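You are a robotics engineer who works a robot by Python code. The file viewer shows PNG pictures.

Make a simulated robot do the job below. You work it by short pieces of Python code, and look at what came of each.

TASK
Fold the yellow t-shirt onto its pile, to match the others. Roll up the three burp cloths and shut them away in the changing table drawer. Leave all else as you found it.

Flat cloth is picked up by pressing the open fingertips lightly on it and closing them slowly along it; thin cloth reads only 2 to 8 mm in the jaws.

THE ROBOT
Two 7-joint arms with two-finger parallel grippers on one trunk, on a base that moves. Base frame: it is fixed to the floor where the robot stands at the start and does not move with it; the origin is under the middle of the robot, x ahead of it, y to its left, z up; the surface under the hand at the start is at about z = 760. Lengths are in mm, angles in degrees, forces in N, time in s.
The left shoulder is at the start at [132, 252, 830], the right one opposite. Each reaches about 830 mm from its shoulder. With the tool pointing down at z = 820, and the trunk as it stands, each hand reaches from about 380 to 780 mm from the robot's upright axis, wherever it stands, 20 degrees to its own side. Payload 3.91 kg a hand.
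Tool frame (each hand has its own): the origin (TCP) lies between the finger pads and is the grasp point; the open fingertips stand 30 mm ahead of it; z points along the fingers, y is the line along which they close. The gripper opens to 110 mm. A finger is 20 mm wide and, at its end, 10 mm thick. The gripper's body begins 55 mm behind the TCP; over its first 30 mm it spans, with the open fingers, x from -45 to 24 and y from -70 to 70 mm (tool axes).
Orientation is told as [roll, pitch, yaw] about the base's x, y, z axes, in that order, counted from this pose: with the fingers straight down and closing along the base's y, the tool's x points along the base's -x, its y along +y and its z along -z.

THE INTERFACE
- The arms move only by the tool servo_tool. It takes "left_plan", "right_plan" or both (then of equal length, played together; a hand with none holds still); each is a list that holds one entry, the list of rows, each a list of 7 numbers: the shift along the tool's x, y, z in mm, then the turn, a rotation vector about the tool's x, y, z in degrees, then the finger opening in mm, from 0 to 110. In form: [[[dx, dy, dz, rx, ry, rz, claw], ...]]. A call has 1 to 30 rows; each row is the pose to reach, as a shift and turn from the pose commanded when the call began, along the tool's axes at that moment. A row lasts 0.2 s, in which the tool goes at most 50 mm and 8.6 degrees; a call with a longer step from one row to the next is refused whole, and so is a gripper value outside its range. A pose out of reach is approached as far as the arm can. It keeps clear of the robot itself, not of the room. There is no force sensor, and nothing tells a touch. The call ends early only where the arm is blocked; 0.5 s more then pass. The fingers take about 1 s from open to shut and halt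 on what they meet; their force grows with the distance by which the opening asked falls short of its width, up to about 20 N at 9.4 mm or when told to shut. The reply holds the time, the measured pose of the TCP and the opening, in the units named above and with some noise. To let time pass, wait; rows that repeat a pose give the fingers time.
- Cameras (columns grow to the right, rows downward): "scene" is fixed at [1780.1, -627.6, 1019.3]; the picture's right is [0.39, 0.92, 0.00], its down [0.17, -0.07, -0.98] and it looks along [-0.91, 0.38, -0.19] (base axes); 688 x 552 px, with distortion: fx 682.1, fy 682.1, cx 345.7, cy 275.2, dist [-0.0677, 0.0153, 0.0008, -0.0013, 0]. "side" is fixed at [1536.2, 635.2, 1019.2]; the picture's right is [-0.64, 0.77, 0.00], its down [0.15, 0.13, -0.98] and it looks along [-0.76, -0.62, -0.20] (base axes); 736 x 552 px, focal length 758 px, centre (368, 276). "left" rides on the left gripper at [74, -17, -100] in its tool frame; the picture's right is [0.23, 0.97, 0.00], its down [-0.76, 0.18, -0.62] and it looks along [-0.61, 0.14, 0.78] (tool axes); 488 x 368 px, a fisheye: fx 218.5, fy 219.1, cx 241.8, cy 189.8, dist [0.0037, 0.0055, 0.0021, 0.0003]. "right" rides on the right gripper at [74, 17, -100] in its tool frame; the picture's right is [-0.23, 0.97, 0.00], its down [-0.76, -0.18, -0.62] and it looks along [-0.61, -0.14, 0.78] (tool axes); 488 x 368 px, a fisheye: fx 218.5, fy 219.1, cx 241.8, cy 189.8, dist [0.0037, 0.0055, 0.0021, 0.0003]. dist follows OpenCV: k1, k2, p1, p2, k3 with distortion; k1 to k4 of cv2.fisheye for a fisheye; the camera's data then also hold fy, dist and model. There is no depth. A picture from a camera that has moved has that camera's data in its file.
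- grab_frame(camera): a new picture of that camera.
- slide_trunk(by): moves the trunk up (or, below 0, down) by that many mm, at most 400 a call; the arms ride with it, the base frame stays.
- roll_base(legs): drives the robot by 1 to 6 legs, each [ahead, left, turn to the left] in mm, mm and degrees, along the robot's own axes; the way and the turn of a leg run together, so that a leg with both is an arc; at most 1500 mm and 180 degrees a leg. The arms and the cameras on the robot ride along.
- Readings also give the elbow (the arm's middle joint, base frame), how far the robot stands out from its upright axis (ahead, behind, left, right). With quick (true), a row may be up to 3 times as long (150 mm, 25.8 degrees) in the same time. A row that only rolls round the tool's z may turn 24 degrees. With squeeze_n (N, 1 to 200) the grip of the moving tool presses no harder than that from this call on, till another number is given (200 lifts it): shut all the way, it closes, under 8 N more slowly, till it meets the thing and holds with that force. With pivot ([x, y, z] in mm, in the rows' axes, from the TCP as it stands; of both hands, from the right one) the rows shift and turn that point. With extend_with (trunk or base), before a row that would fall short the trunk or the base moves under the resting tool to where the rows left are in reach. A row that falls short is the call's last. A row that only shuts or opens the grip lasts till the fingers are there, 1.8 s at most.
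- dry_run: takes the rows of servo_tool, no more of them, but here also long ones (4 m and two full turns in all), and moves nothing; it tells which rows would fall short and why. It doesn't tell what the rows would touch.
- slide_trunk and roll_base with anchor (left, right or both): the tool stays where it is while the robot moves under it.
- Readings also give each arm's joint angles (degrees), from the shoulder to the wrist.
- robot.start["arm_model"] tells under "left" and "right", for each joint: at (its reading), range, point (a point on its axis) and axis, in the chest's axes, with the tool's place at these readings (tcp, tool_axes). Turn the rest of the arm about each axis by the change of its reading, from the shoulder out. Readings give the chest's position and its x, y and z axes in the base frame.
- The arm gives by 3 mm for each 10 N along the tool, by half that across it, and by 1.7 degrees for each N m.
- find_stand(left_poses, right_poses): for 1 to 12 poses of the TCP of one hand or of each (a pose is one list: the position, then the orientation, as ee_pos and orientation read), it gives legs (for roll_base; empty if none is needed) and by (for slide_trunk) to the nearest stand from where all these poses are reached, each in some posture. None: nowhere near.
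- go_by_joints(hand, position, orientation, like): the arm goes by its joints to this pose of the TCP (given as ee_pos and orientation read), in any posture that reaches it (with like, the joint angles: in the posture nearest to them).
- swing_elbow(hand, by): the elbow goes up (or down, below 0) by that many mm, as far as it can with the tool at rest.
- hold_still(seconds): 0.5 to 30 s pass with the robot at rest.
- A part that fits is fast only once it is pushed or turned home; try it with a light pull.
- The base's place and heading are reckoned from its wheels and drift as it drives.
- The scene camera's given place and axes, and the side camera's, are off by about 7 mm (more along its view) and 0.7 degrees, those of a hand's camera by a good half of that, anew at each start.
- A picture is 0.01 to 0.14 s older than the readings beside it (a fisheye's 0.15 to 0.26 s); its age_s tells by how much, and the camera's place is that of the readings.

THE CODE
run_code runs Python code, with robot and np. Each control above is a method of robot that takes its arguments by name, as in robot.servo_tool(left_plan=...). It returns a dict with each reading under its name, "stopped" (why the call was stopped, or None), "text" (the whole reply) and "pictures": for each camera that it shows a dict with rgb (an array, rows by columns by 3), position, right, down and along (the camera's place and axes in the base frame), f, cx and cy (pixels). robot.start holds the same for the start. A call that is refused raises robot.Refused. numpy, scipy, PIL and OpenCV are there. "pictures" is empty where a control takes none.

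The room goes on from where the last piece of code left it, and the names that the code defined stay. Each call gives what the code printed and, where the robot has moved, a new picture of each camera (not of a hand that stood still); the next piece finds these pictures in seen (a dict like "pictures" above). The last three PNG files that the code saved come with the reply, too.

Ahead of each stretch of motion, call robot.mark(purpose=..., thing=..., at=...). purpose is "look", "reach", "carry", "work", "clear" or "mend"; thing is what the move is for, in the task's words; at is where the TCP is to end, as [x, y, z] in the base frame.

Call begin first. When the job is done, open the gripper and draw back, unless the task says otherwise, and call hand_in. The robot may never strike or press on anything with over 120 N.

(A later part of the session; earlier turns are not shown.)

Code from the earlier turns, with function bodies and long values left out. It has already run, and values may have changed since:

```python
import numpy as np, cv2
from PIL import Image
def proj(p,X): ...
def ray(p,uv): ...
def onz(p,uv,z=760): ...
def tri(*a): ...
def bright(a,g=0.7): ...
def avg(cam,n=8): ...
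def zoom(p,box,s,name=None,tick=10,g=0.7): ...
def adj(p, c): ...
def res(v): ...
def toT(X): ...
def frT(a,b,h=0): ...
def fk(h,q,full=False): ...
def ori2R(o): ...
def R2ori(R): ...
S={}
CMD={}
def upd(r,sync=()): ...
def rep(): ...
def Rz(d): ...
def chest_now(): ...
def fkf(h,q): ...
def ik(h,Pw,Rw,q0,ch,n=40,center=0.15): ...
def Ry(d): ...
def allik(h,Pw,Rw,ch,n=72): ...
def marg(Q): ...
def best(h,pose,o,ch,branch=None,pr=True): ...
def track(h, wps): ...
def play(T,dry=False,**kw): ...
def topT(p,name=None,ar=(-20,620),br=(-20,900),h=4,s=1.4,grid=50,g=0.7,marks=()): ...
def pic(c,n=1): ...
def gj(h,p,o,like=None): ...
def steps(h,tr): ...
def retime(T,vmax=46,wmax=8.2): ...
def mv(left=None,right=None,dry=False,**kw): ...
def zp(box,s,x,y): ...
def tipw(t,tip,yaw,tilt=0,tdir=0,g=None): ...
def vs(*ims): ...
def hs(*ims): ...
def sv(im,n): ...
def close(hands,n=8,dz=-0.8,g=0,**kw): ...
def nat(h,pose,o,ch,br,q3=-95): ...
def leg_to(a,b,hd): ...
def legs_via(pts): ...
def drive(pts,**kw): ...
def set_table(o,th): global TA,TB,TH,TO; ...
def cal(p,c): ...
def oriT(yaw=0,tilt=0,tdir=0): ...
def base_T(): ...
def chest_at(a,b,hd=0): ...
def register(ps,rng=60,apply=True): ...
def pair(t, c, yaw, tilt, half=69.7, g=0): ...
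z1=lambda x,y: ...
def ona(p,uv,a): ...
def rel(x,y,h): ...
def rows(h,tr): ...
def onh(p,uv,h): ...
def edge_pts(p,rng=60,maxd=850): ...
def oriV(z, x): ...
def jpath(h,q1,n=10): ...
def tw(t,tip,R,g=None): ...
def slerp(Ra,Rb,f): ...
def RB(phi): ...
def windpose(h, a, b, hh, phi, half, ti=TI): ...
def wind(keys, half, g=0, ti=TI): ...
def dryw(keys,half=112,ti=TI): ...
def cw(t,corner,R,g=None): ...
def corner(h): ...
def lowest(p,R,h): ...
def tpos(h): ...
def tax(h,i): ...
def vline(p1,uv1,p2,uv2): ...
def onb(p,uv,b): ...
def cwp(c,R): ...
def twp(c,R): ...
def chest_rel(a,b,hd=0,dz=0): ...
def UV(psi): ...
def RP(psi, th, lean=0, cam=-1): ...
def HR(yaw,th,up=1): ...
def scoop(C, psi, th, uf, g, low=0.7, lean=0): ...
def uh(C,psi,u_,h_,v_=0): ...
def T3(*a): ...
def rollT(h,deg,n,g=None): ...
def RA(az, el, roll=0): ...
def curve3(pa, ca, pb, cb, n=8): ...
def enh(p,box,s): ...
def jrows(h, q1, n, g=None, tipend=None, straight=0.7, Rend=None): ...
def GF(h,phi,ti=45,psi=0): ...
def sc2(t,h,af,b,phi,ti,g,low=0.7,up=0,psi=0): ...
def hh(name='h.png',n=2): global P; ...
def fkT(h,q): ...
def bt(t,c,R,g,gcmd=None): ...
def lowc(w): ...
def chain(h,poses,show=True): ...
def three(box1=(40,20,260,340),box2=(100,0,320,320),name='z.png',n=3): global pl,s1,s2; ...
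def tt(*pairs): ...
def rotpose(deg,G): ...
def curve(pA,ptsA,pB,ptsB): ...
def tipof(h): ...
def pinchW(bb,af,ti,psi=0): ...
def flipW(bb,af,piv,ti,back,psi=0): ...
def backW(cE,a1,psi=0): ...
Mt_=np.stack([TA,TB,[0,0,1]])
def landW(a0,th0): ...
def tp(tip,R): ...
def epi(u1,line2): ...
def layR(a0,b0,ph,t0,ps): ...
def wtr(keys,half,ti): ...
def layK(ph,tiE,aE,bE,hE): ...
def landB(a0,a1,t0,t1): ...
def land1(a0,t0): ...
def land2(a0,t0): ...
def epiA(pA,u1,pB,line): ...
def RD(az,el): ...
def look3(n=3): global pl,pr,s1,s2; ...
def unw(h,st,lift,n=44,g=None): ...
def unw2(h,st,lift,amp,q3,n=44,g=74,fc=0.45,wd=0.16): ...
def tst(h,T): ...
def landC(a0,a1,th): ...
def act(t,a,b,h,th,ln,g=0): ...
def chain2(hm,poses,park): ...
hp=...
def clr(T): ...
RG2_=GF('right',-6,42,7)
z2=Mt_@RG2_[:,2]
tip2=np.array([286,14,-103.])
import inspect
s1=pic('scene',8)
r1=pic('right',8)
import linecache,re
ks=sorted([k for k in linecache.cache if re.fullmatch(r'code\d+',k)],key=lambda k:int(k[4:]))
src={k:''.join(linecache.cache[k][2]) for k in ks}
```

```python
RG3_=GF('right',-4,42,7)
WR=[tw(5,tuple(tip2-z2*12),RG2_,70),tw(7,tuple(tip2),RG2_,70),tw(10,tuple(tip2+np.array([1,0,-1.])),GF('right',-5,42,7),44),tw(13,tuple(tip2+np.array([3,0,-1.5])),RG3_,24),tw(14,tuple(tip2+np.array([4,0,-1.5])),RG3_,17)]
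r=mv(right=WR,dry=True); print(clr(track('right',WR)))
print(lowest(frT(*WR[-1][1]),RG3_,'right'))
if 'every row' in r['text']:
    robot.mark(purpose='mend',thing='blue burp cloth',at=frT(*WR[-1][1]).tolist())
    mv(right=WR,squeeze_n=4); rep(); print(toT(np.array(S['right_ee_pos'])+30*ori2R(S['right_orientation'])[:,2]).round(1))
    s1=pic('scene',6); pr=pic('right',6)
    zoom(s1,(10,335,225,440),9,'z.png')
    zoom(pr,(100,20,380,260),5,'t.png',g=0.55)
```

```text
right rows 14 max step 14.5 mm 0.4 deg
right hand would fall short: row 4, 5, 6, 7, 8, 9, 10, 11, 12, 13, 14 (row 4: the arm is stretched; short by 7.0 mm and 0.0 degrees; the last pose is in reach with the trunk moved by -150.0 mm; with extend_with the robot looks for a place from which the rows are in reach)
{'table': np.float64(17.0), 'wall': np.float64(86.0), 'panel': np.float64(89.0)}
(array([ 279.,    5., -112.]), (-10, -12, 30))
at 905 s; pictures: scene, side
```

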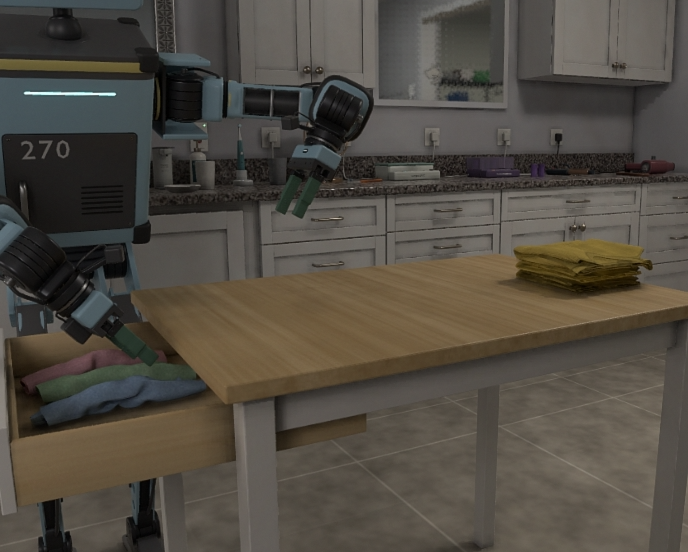

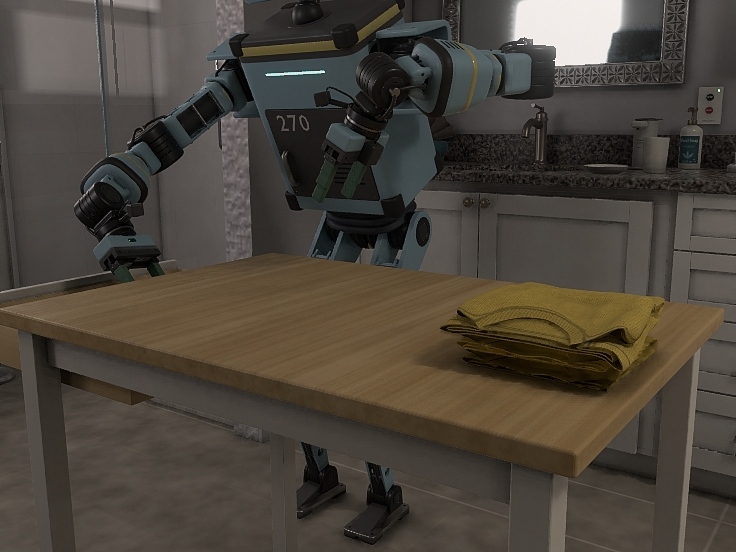

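```python
for ph,ti_,ps_,b_ in [(-10,42,7,14),(-12,42,7,14),(-14,42,7,14),(-12,40,4,10),(-10,38,3,6),(-12,38,0,6),(-12,42,0,10),(-16,42,5,10)]:
    Rr=GF('right',ph,ti_,ps_); zz=Mt_@Rr[:,2]; t2=np.array([286,b_,-103.])
    W=[tw(4,tuple(t2-zz*25),Rr,70),tw(7,tuple(t2),Rr,70),tw(10,tuple(t2+np.array([4,0,-1.5])),Rr,20)]
    print(ph,ti_,ps_,b_); r=mv(right=W,dry=True); print(clr(track('right',W)),lowest(frT(*W[1][1]),Rr,'right'), (Mt_@Rr[:,1]).round(2))
```

```text
-10 42 7 14
right rows 10 max step 13.8 mm 1.3 deg
right hand would fall short: row 6, 7, 8, 9, 10 (row 6: the arm is stretched; short by 6.0 mm and 0.0 degrees; the last pose is in reach with the trunk moved by -100.0 mm; with extend_with the robot looks for a place from which the rows are in reach)
{'table': np.float64(18.0), 'wall': np.float64(86.0), 'panel': np.float64(89.0)} (array([ 276.,    5., -112.]), (-10, -12, 30)) [1.  0.1 0.2]
-12 42 7 14
right rows 10 max step 13.8 mm 2.0 deg
right hand would fall short: row 7, 8, 9, 10 (row 7: the arm is stretched; short by 4.0 mm and 0.0 degrees; the last pose is in reach with the trunk moved by -100.0 mm; with extend_with the robot looks for a place from which the rows are in reach)
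{'table': np.float64(19.0), 'wall': np.float64(86.0), 'panel': np.float64(89.0)} (array([ 277.,    5., -112.]), (-10, -12, 30)) [1.  0.1 0.2]
-14 42 7 14
right rows 10 max step 13.9 mm 2.6 deg
right hand would fall short: row 10 (row 10: the arm is stretched; short by 3.0 mm and 0.0 degrees; the last pose is in reach with the trunk moved by -100.0 mm; with extend_with the robot looks for a place from which the rows are in reach)
{'table': np.float64(19.0), 'wall': np.float64(85.0), 'panel': np.float64(89.0)} (array([ 277.,    5., -112.]), (-10, -12, 30)) [1.  0.1 0.2]
-12 40 4 10
right rows 10 max step 13.2 mm 2.4 deg
every row is in reach
{'table': np.float64(21.0), 'wall': np.float64(86.0), 'panel': np.float64(89.0)} (array([ 276.,    2., -112.]), (-10, -12, 30)) [1.  0.1 0.2]
-10 38 3 6
right rows 10 max step 12.4 mm 2.4 deg
every row is in reach
{'table': np.float64(22.0), 'wall': np.float64(87.0), 'panel': np.float64(90.0)} (array([ 276.,   -2., -111.]), (-10, -12, 30)) [1.  0.1 0.2]
-12 38 0 6
right rows 10 max step 12.7 mm 3.5 deg
every row is in reach
{'table': np.float64(23.0), 'wall': np.float64(87.0), 'panel': np.float64(90.0)} (array([ 276.,   -2., -112.]), (-10, -12, 30)) [1.  0.  0.2]
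-12 42 0 10
right rows 10 max step 13.4 mm 3.1 deg
every row is in reach
{'table': np.float64(22.0), 'wall': np.float64(85.0), 'panel': np.float64(89.0)} (array([ 276.,    3., -112.]), (-10, -12, 30)) [1.  0.  0.2]
-16 42 5 10
right rows 10 max step 13.4 mm 3.4 deg
every row is in reach
{'table': np.float64(21.0), 'wall': np.float64(85.0), 'panel': np.float64(88.0)} (array([ 277.,    2., -113.]), (-10, -12, 30)) [1.  0.1 0.3]
at 905 s; pictures: scene, side
```

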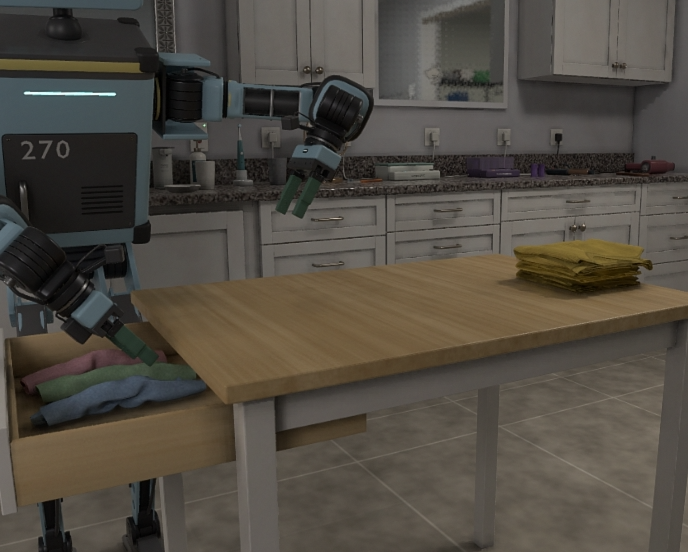

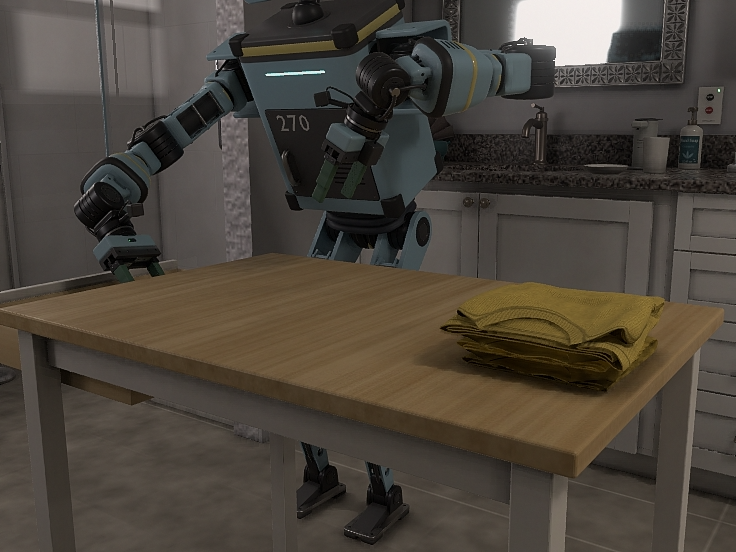

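```python
RG2_=GF('right',-11,40,2); z2=Mt_@RG2_[:,2]; tip2=np.array([285,9,-101.])
RG3_=GF('right',-9,40,1)
WR=[tw(4,tuple(tip2-z2*24),RG2_,70),tw(7,tuple(tip2),RG2_,70),tw(10,tuple(tip2+np.array([1,-1,-2.])),GF('right',-10,40,1.5),44),tw(13,tuple(tip2+np.array([3,-2,-3.5])),RG3_,24),tw(14,tuple(tip2+np.array([4,-2,-3.5])),RG3_,17)]
r=mv(right=WR,dry=True); print(clr(track('right',WR)))
print(lowest(frT(*WR[-1][1]),RG3_,'right'))
if 'every row' in r['text']:
    robot.mark(purpose='mend',thing='blue burp cloth',at=frT(*WR[-1][1]).tolist())
    mv(right=WR,squeeze_n=4); rep(); print(toT(np.array(S['right_ee_pos'])+30*ori2R(S['right_orientation'])[:,2]).round(1))
    s1=pic('scene',6); pr=pic('right',6)
    zoom(s1,(10,335,225,440),9,'z.png')
    zoom(pr,(100,20,380,260),5,'t.png',g=0.55)
```

```text
right rows 14 max step 13.0 mm 2.5 deg
every row is in reach
{'table': np.float64(22.0), 'wall': np.float64(86.0), 'panel': np.float64(90.0)}
(array([ 278.,   -1., -113.]), (-10, -12, 30))
left T [141.7 282.6 166.6] cmd [140. 285. 166.] ori [0.8, 29.5, 91.6] open 70.2 q [102, 73, -81, 102, 112, -74, 115] elb [-138.  498.  352.]
right T [286.4 -11.7 -81.3] cmd [285.7 -12.3 -81.8] ori [12.4, 39.3, -79.8] open 28.3 q [82, -7, -73, 22, 101, -46, 90] elb [  17. -245.  202.]
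t 908.9 stopped None base [159.2, -659.4, 1.0] chest [204.3, -658.5, 1148.2] trunk [-401.0, 114.0] out [662.0, 291.0, 630.0, 313.0]
[ 289.8    7.6 -104. ]
at 909 s; pictures: scene, right, side, z.png, t.png
```

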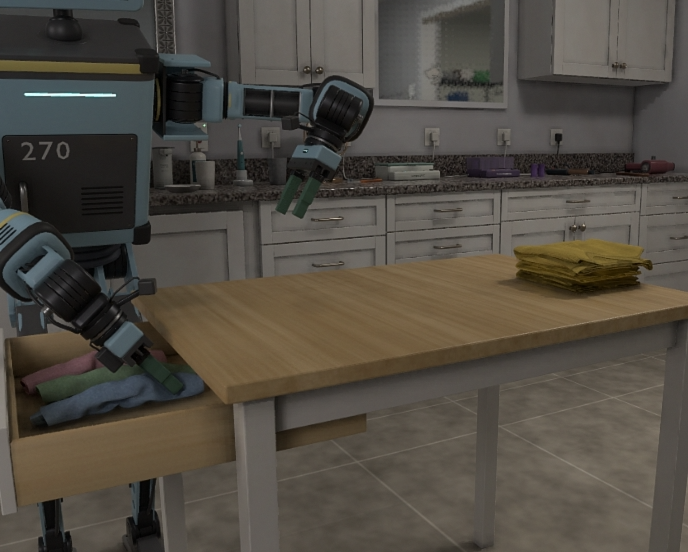

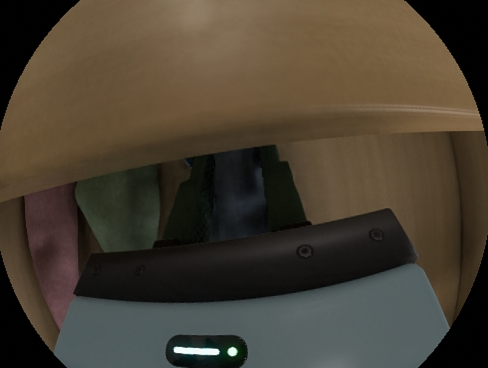

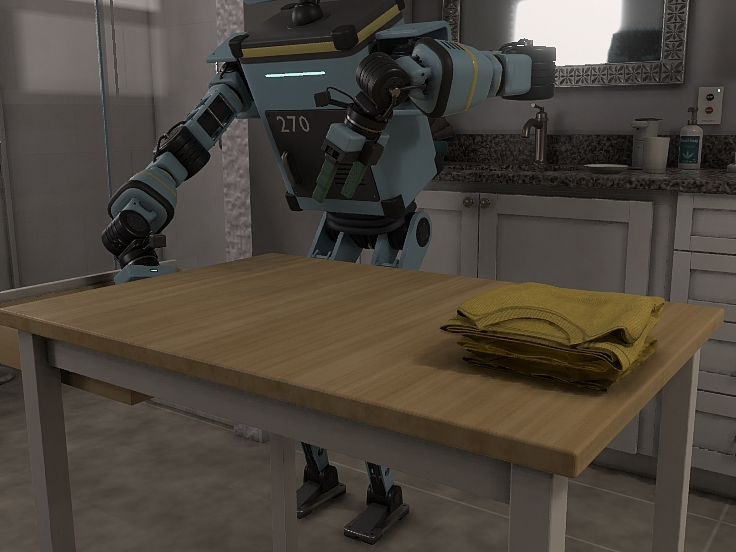

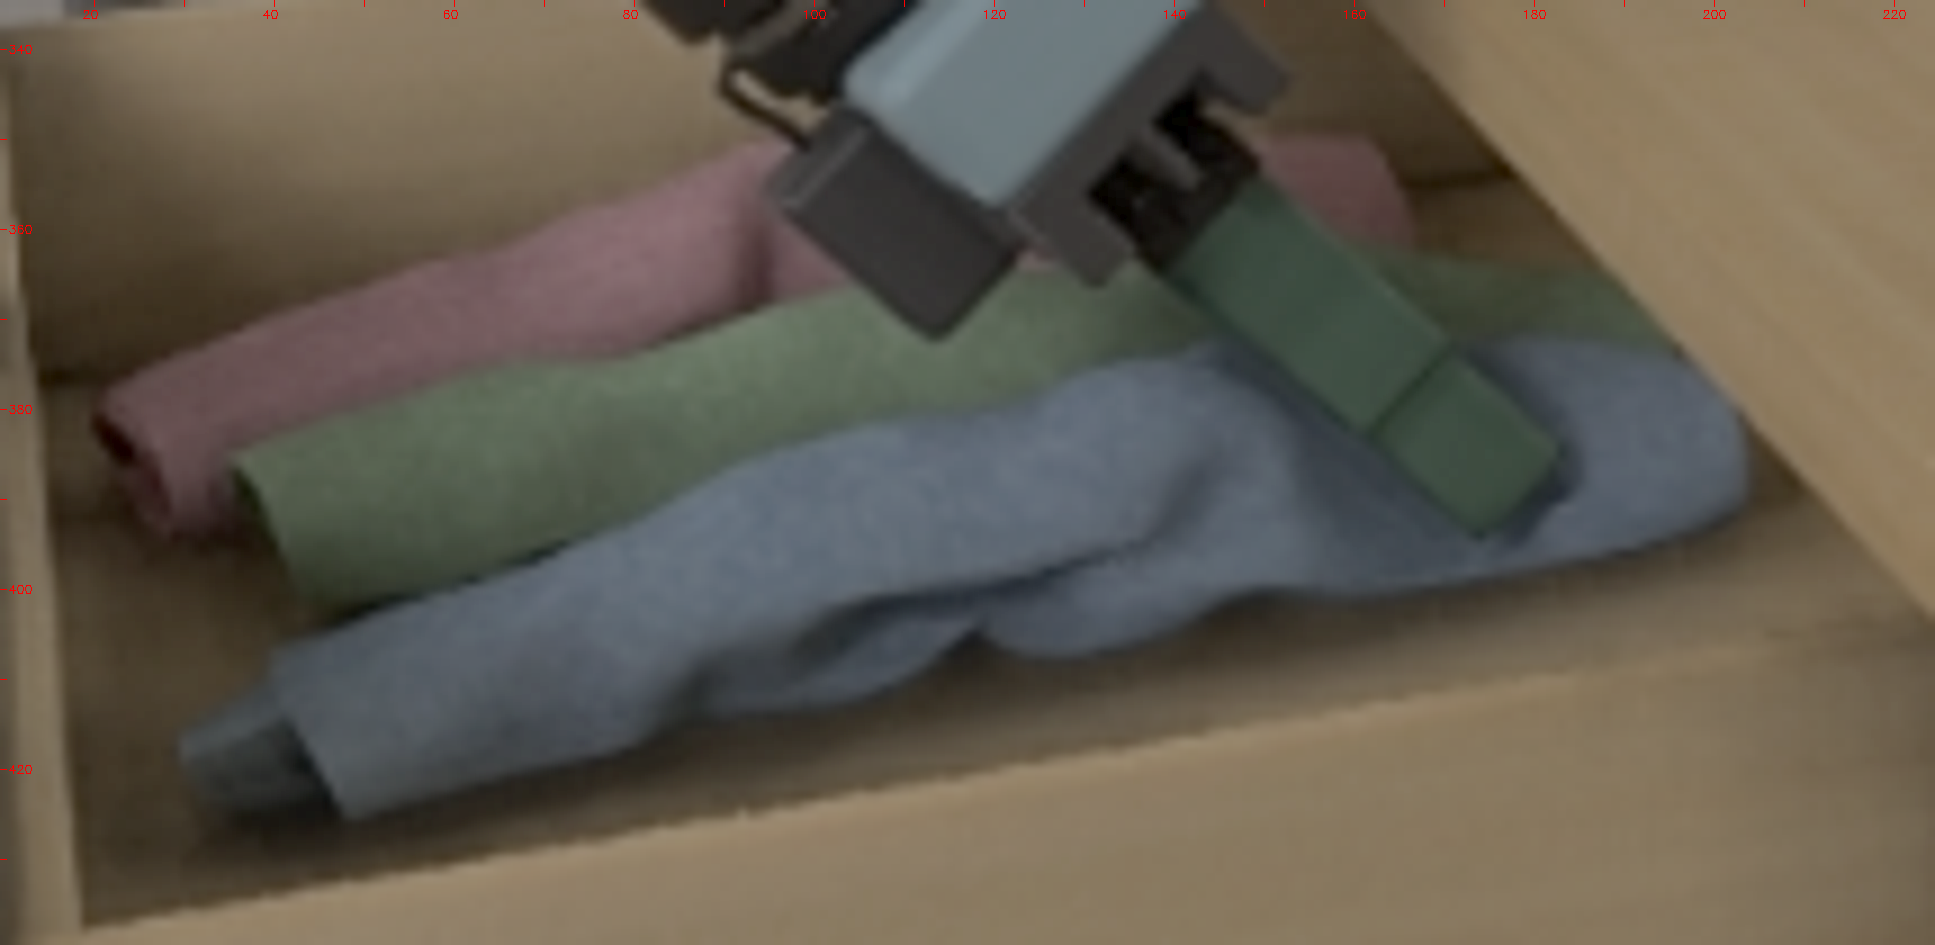

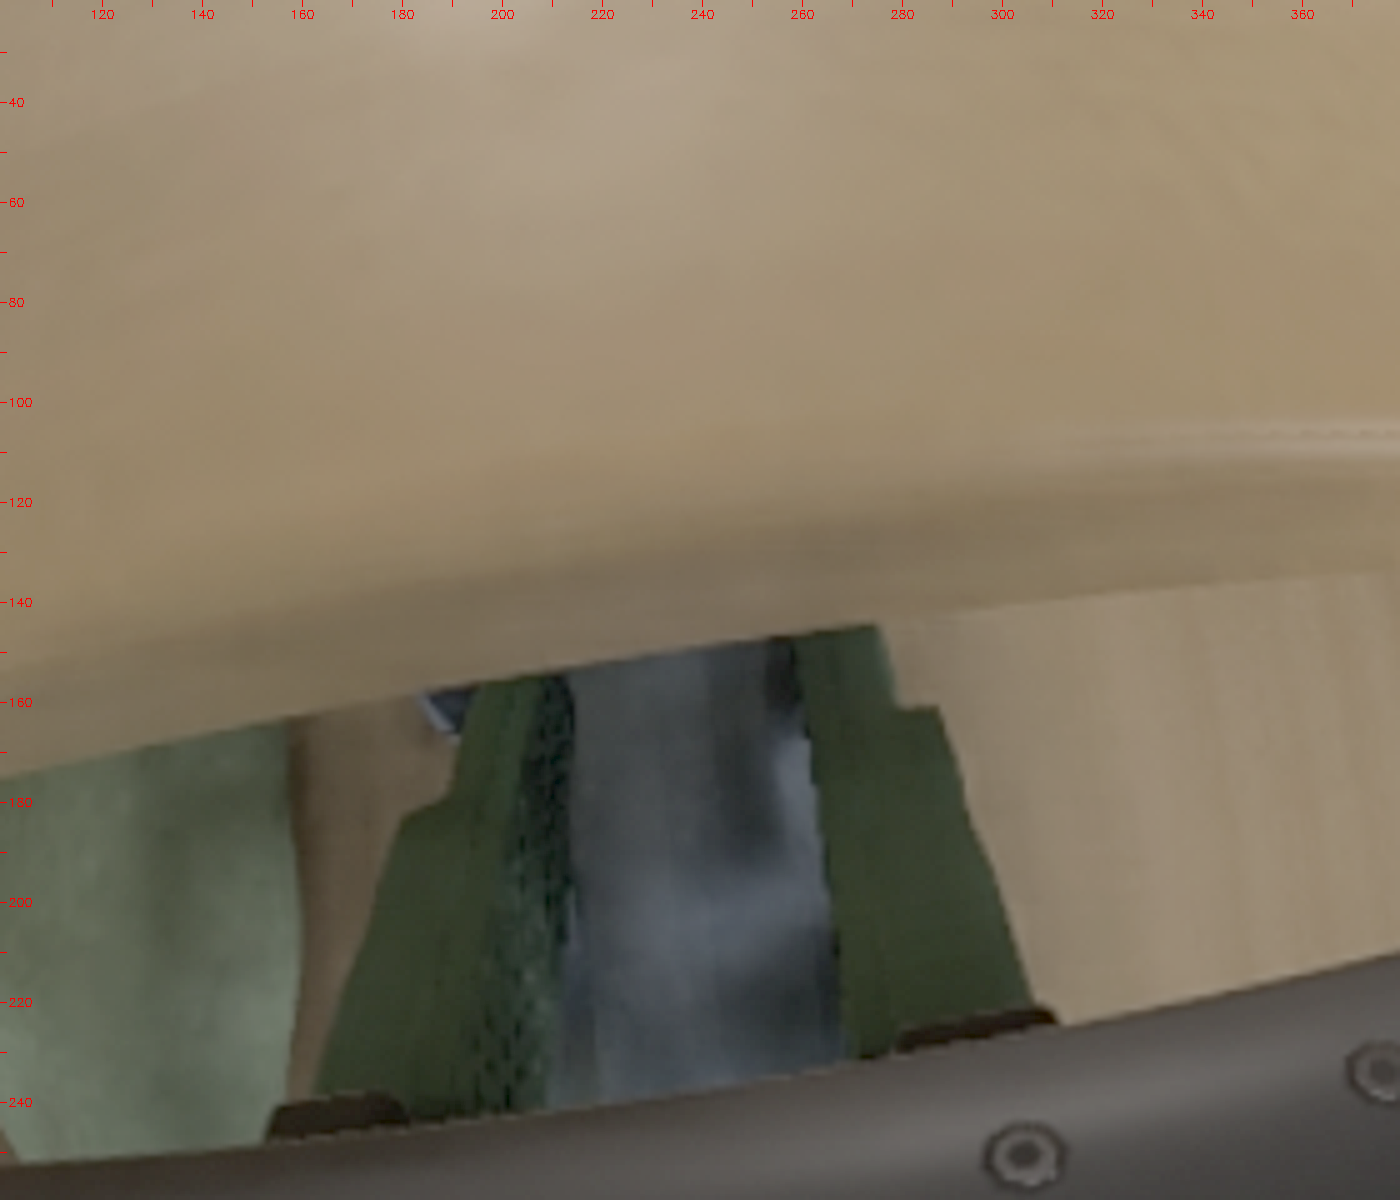

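```python
t3=tip2+np.array([4,-2,-3.5]); RG4_=GF('right',-13,40,1); z3=Mt_@RG4_[:,2]
WR=[tw(3,tuple(t3+np.array([7,-1,1.])),RG4_,41),tw(6,tuple(t3+np.array([9,0,4.])-z3*30),RG4_,46),tw(10,tuple(t3+np.array([8,0,8.])-z3*85),GF('right',-10,40,1),50),tw(15,(268,-110,28),GF('right',-5,40,-2),48),tw(19,(238,-150,85),GF('right',-2,42,-5),44)]
r=mv(right=WR,dry=True); print(clr(track('right',WR)))
if 'every row' in r['text']:
    robot.mark(purpose='clear',thing='blue burp cloth',at=frT(*WR[-1][1]).tolist())
    mv(right=WR,squeeze_n=200); rep(); print(toT(np.array(S['right_ee_pos'])+30*ori2R(S['right_orientation'])[:,2]).round(1))
    s1=pic('scene',6); pr=pic('right',6)
    zoom(s1,(10,335,225,440),9,'z.png')
    topT(pr,'t.png',ar=(60,400),br=(-230,100),s=3,h=-102,grid=25)
```

```text
right rows 19 max step 23.2 mm 1.7 deg
every row is in reach
{'table': np.float64(23.0), 'wall': np.float64(89.0), 'panel': np.float64(84.0)}
left T [141.7 282.5 166.6] cmd [140. 285. 166.] ori [0.8, 29.5, 91.7] open 70.2 q [103, 73, -81, 103, 112, -74, 115] elb [-138.  498.  352.]
right T [ 235.3 -167.3  107.8] cmd [ 235.5 -169.9  107.3] ori [3.2, 41.9, -91.9] open 43.8 q [92, 39, -76, 90, 98, -54, 134] elb [  -7. -503.  270.]
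t 913.4 stopped None base [159.2, -659.4, 1.0] chest [204.4, -658.6, 1147.7] trunk [-401.0, 114.0] out [610.0, 291.0, 630.0, 515.0]
[ 238.1 -147.5   85.5]
at 913 s; pictures: scene, right, side, z.png, t.png
```

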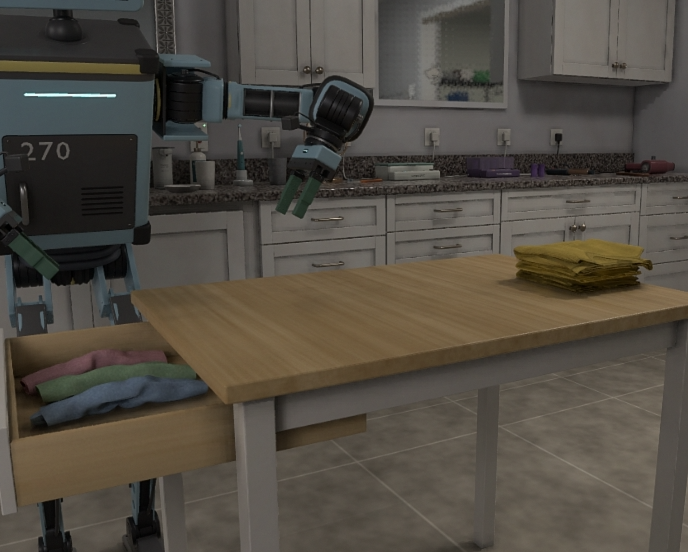

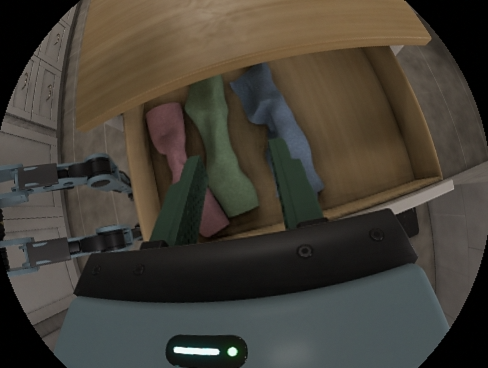

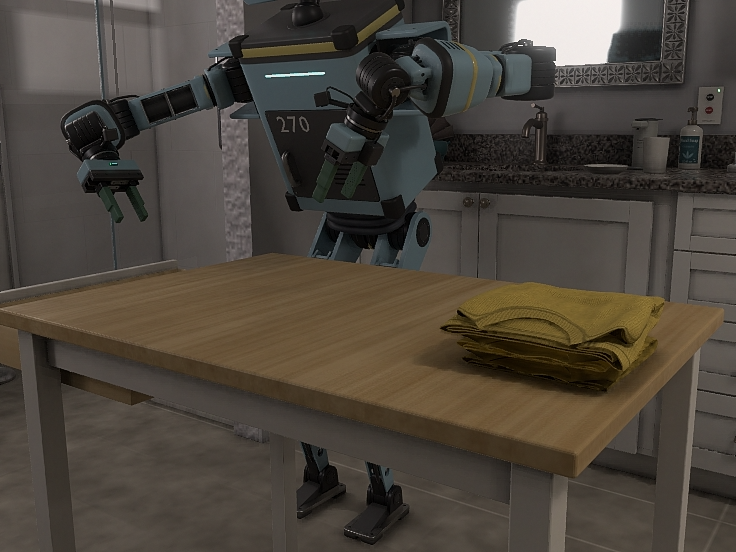

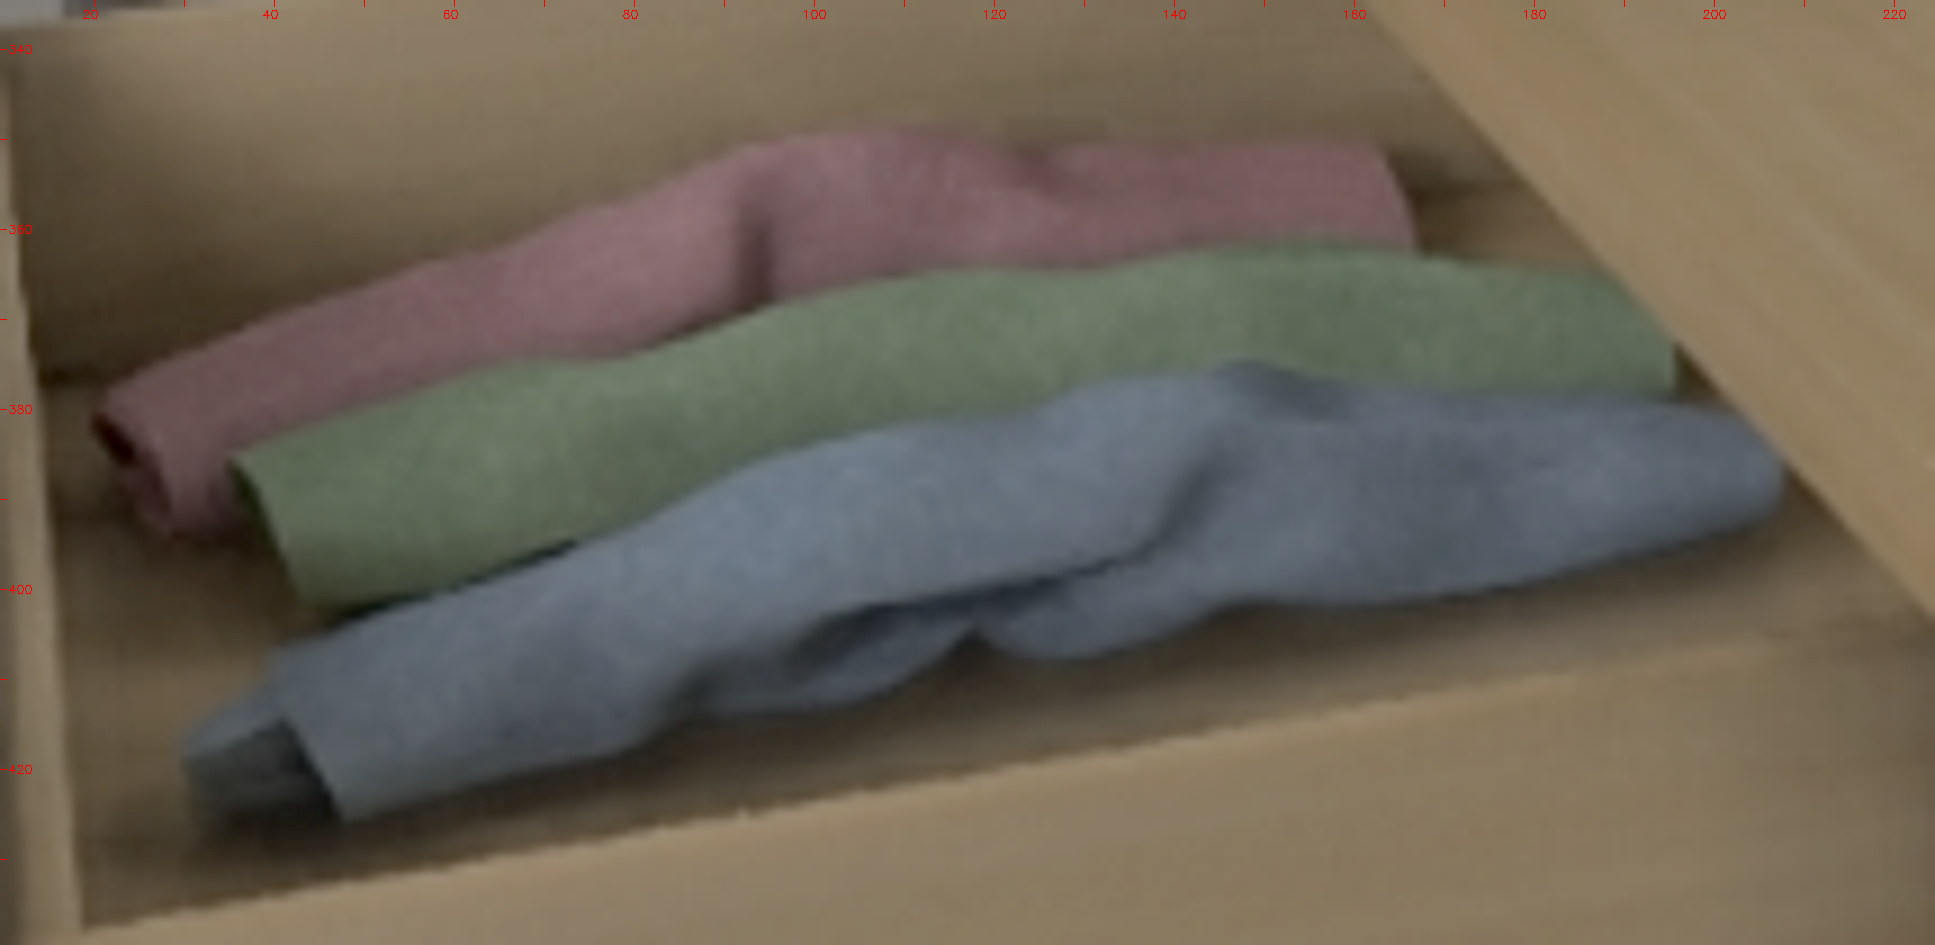

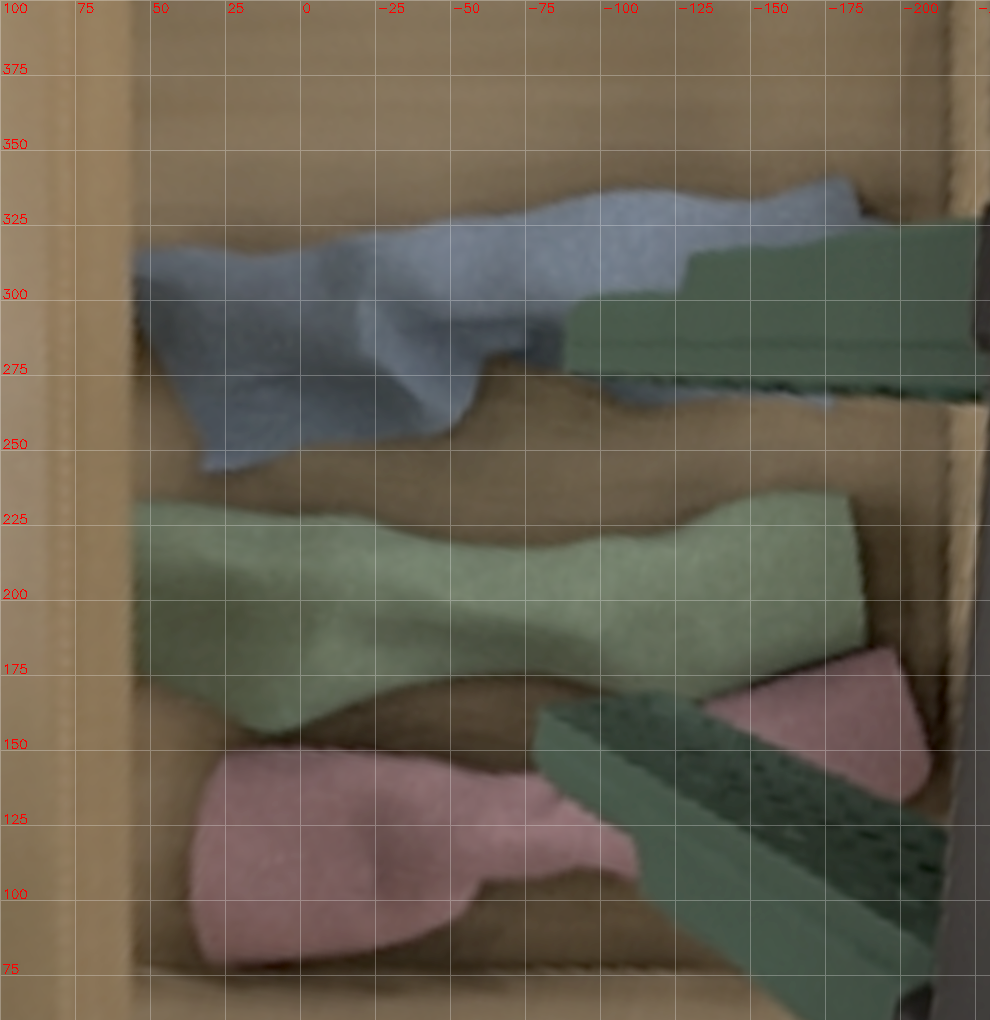

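```python
for k in ks:
    if 'RH2' in src[k] and k not in ks[-3:]:
        print('#####',k); print(src[k][:1500])
pr=pic('right',8); zoom(pr,(120,40,460,260),5,'t.png',g=0.7)
```

```text
##### code220

RH2=HR(40,15,-1); zH2=Mt_@RH2[:,2]; preH=tuple(np.array([288,-274,-83.2])-125*zH2); print(preH)
R0_=CMD['right'][1]
WR=[(8,(190,-210,135),slerp(R0_,RH2,0.4),30),(15,(200,-360,60),slerp(R0_,RH2,0.8),38),(22,preH,RH2,42)]
WL=[tw(10,(173,148,44),RP(0,0,-3,-1),84),tw(18,(172,139,12),Rv,84),tw(22,(172,138,1.0),Rv,82)]
r=mv(left=WL,right=WR,dry=True)
T=track('right',WR)
hp=[(x,y,z) for x in(-24,24) for y in(-70,70) for z in(-55,-100)]+[(x,y,30) for x in(-10,10) for y in(-32,32)]+[(74+dx,17+dy,-100+dz) for dx in(-16,16) for dy in(-16,16) for dz in(-16,16)]
for p,R,g in T[5::2]:
    X=np.array([toT(p+R@np.array(q)) for q in hp]); lo=X[X[:,2]<-15]; print(toT(p).round(),'max b of low pts',lo[:,1].max().round() if len(lo) else None)
ps_=[(toT(p),R) for p,R,g in T[1::2]]+[(tuple(np.array([288,b_,-83.2])-10*zH2),RH2) for b_ in(-274,-200,-120,-60,0)]
chain('right',ps_);

##### code221

WR=[(8,(190,-205,130),slerp(R0_,RH2,0.4),30),(15,(200,-345,55),slerp(R0_,RH2,0.8),38),(22,preH,RH2,42)]
robot.mark(purpose='reach',thing='blue burp cloth',at=frT(*WL[-1][1]).tolist())
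mv(left=WL,right=WR); rep()
mv(left=[(1,None,None,45),(2,None,None,20),(3,None,None,0)],squeeze_n=4); rep()
hh(); s1=pic('scene',3); s2=pic('side',3)
Image.fromarray(np.hstack([zoom(s1,(120,230,310,340),5),zoom(s2,(180,210,370,320),5)])).save('z.png')
at 913 s; pictures: t.png
```

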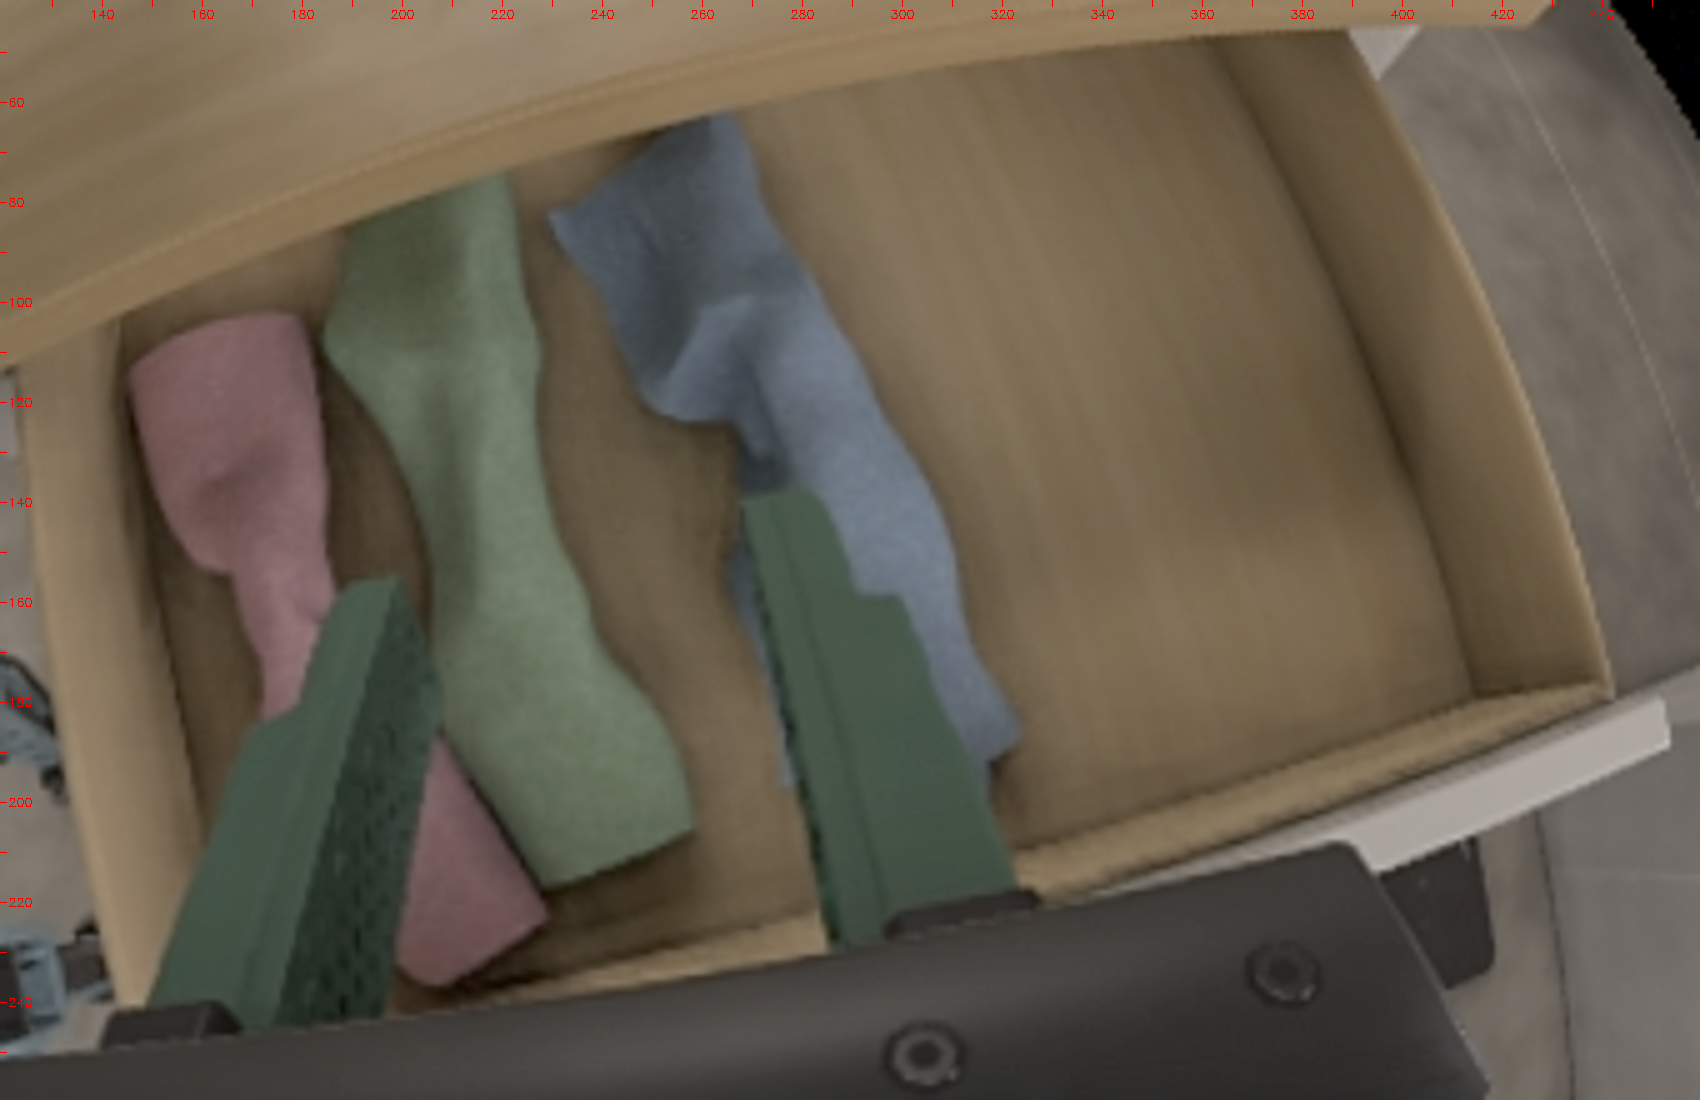

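```python
RH2=HR(40,15,-1); zH2=Mt_@RH2[:,2]; preH=tuple(np.array([288,-274,-83.2])-125*zH2); print(np.round(preH),zH2.round(2))
R0_=CMD['right'][1]
from scipy.spatial.transform import Rotation as Rot
print(np.degrees(Rot.from_matrix(R0_.T@RH2).magnitude()))
inH=lambda b_,d=10: tuple(np.array([288,b_,-83.2])-d*zH2)
WR=[(6,(212,-268,98),slerp(R0_,RH2,0.35),42),(12,(205,-345,35),slerp(R0_,RH2,0.75),42),(18,(213,-356,-42),slerp(R0_,RH2,0.97),42),(22,inH(-274,75),RH2,42)]
r=mv(right=WR,dry=True); T=track('right',WR); print(clr(T))
for p,R,g in T[1::2]:
    X=np.array([toT(p+R@np.array(q)) for q in hp]); lo=X[X[:,2]<-15]; print(toT(p).round(),toT(p+30*R[:,2]).round(),'max b of low pts',lo[:,1].max().round() if len(lo) else None)
ps_=[(toT(p),R) for p,R,g in T[1::2]]+[(inH(b_),RH2) for b_ in(-274,-200,-120,-60,0)]+[(inH(0,120),RH2)]
chain('right',ps_);
```

```text
[ 208. -366.  -58.] [ 0.6  0.7 -0.2]
89.37143678353421
right rows 22 max step 19.8 mm 6.5 deg
every row is in reach
{'table': np.float64(173.0), 'wall': np.float64(63.0), 'panel': np.float64(44.0)}
[ 228. -196.  105.] [ 234. -177.   83.] max b of low pts None
[ 219. -233.  102.] [ 227. -214.   81.] max b of low pts None
[ 212. -268.   98.] [ 223. -248.   78.] max b of low pts None
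[ 209. -299.   84.] [ 223. -280.   67.] max b of low pts None
[ 206. -329.   60.] [ 223. -308.   46.] max b of low pts None
[ 205. -345.   35.] [ 223. -324.   23.] max b of low pts -327.0
[ 206. -351.    9.] [ 225. -329.   -1.] max b of low pts -334.0
[ 209. -355.  -20.] [ 228. -333.  -27.] max b of low pts -338.0
[ 213. -356.  -42.] [ 232. -334.  -49.] max b of low pts -340.0
[ 227. -344.  -58.] [ 246. -322.  -65.] max b of low pts -303.0
[ 240. -329.  -68.] [ 259. -307.  -74.] max b of low pts -289.0
every row is in reach
at 913 s; pictures: scene, side
```

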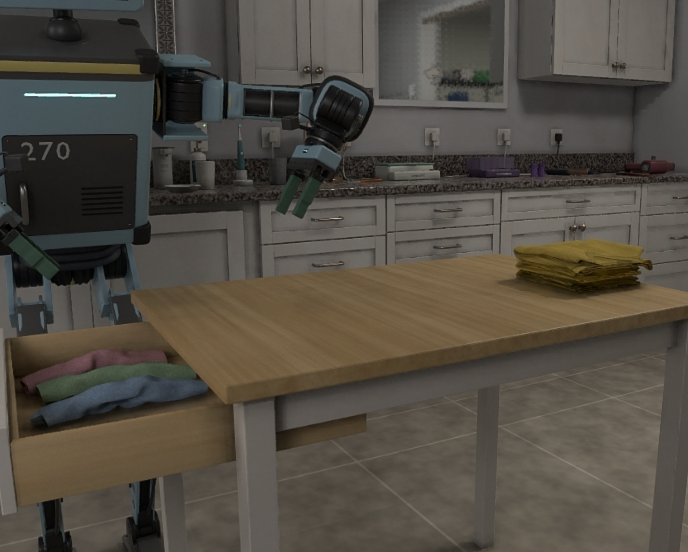

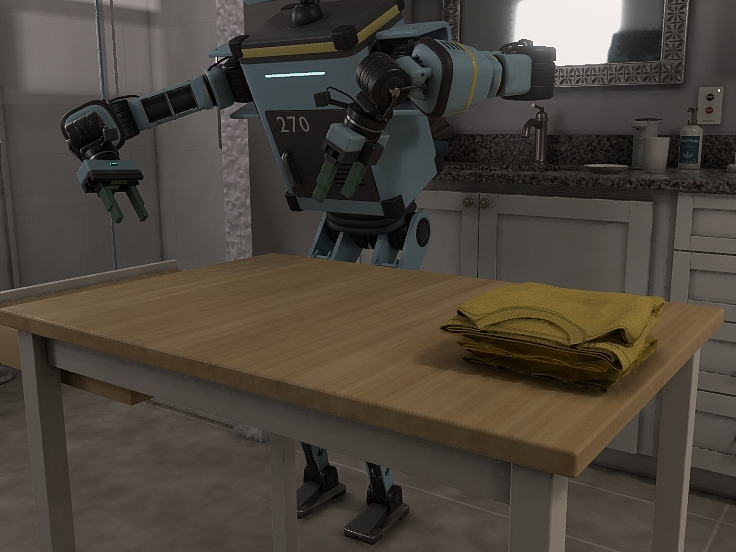

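```python
robot.mark(purpose='reach',thing='changing table drawer',at=frT(*inH(-274,12)).tolist())
mv(right=WR); rep()
pr=pic('right',6); s1=pic('scene',4)
im=Image.fromarray(bright(pr['rgb'],0.7)).resize((1464,1104),Image.BICUBIC)
from PIL import ImageDraw
d=ImageDraw.Draw(im)
for a_ in (250,269,288,307,326,350):
    u=proj(pr,frT(a_,-274,-83.2))*3+1; d.ellipse([u[0]-5,u[1]-5,u[0]+5,u[1]+5],outline=(255,0,0))
im.save('t.png')
```

```text
left T [141.8 282.5 166.6] cmd [140. 285. 166.] ori [0.8, 29.5, 91.6] open 70.2 q [103, 73, -81, 103, 112, -74, 115] elb [-138.  497.  352.]
right T [ 240.5 -327.4  -68.2] cmd [ 239.8 -329.5  -68.3] ori [78.6, -9.5, -38.0] open 42.4 q [41, 31, -25, 63, 133, -43, -29] elb [-159. -476.  101.]
t 918.2 stopped None base [159.1, -659.4, 1.0] chest [205.7, -657.7, 1147.0] trunk [-401.0, 114.0] out [591.0, 291.0, 630.0, 487.0]
at 918 s; pictures: scene, right, side, t.png
```

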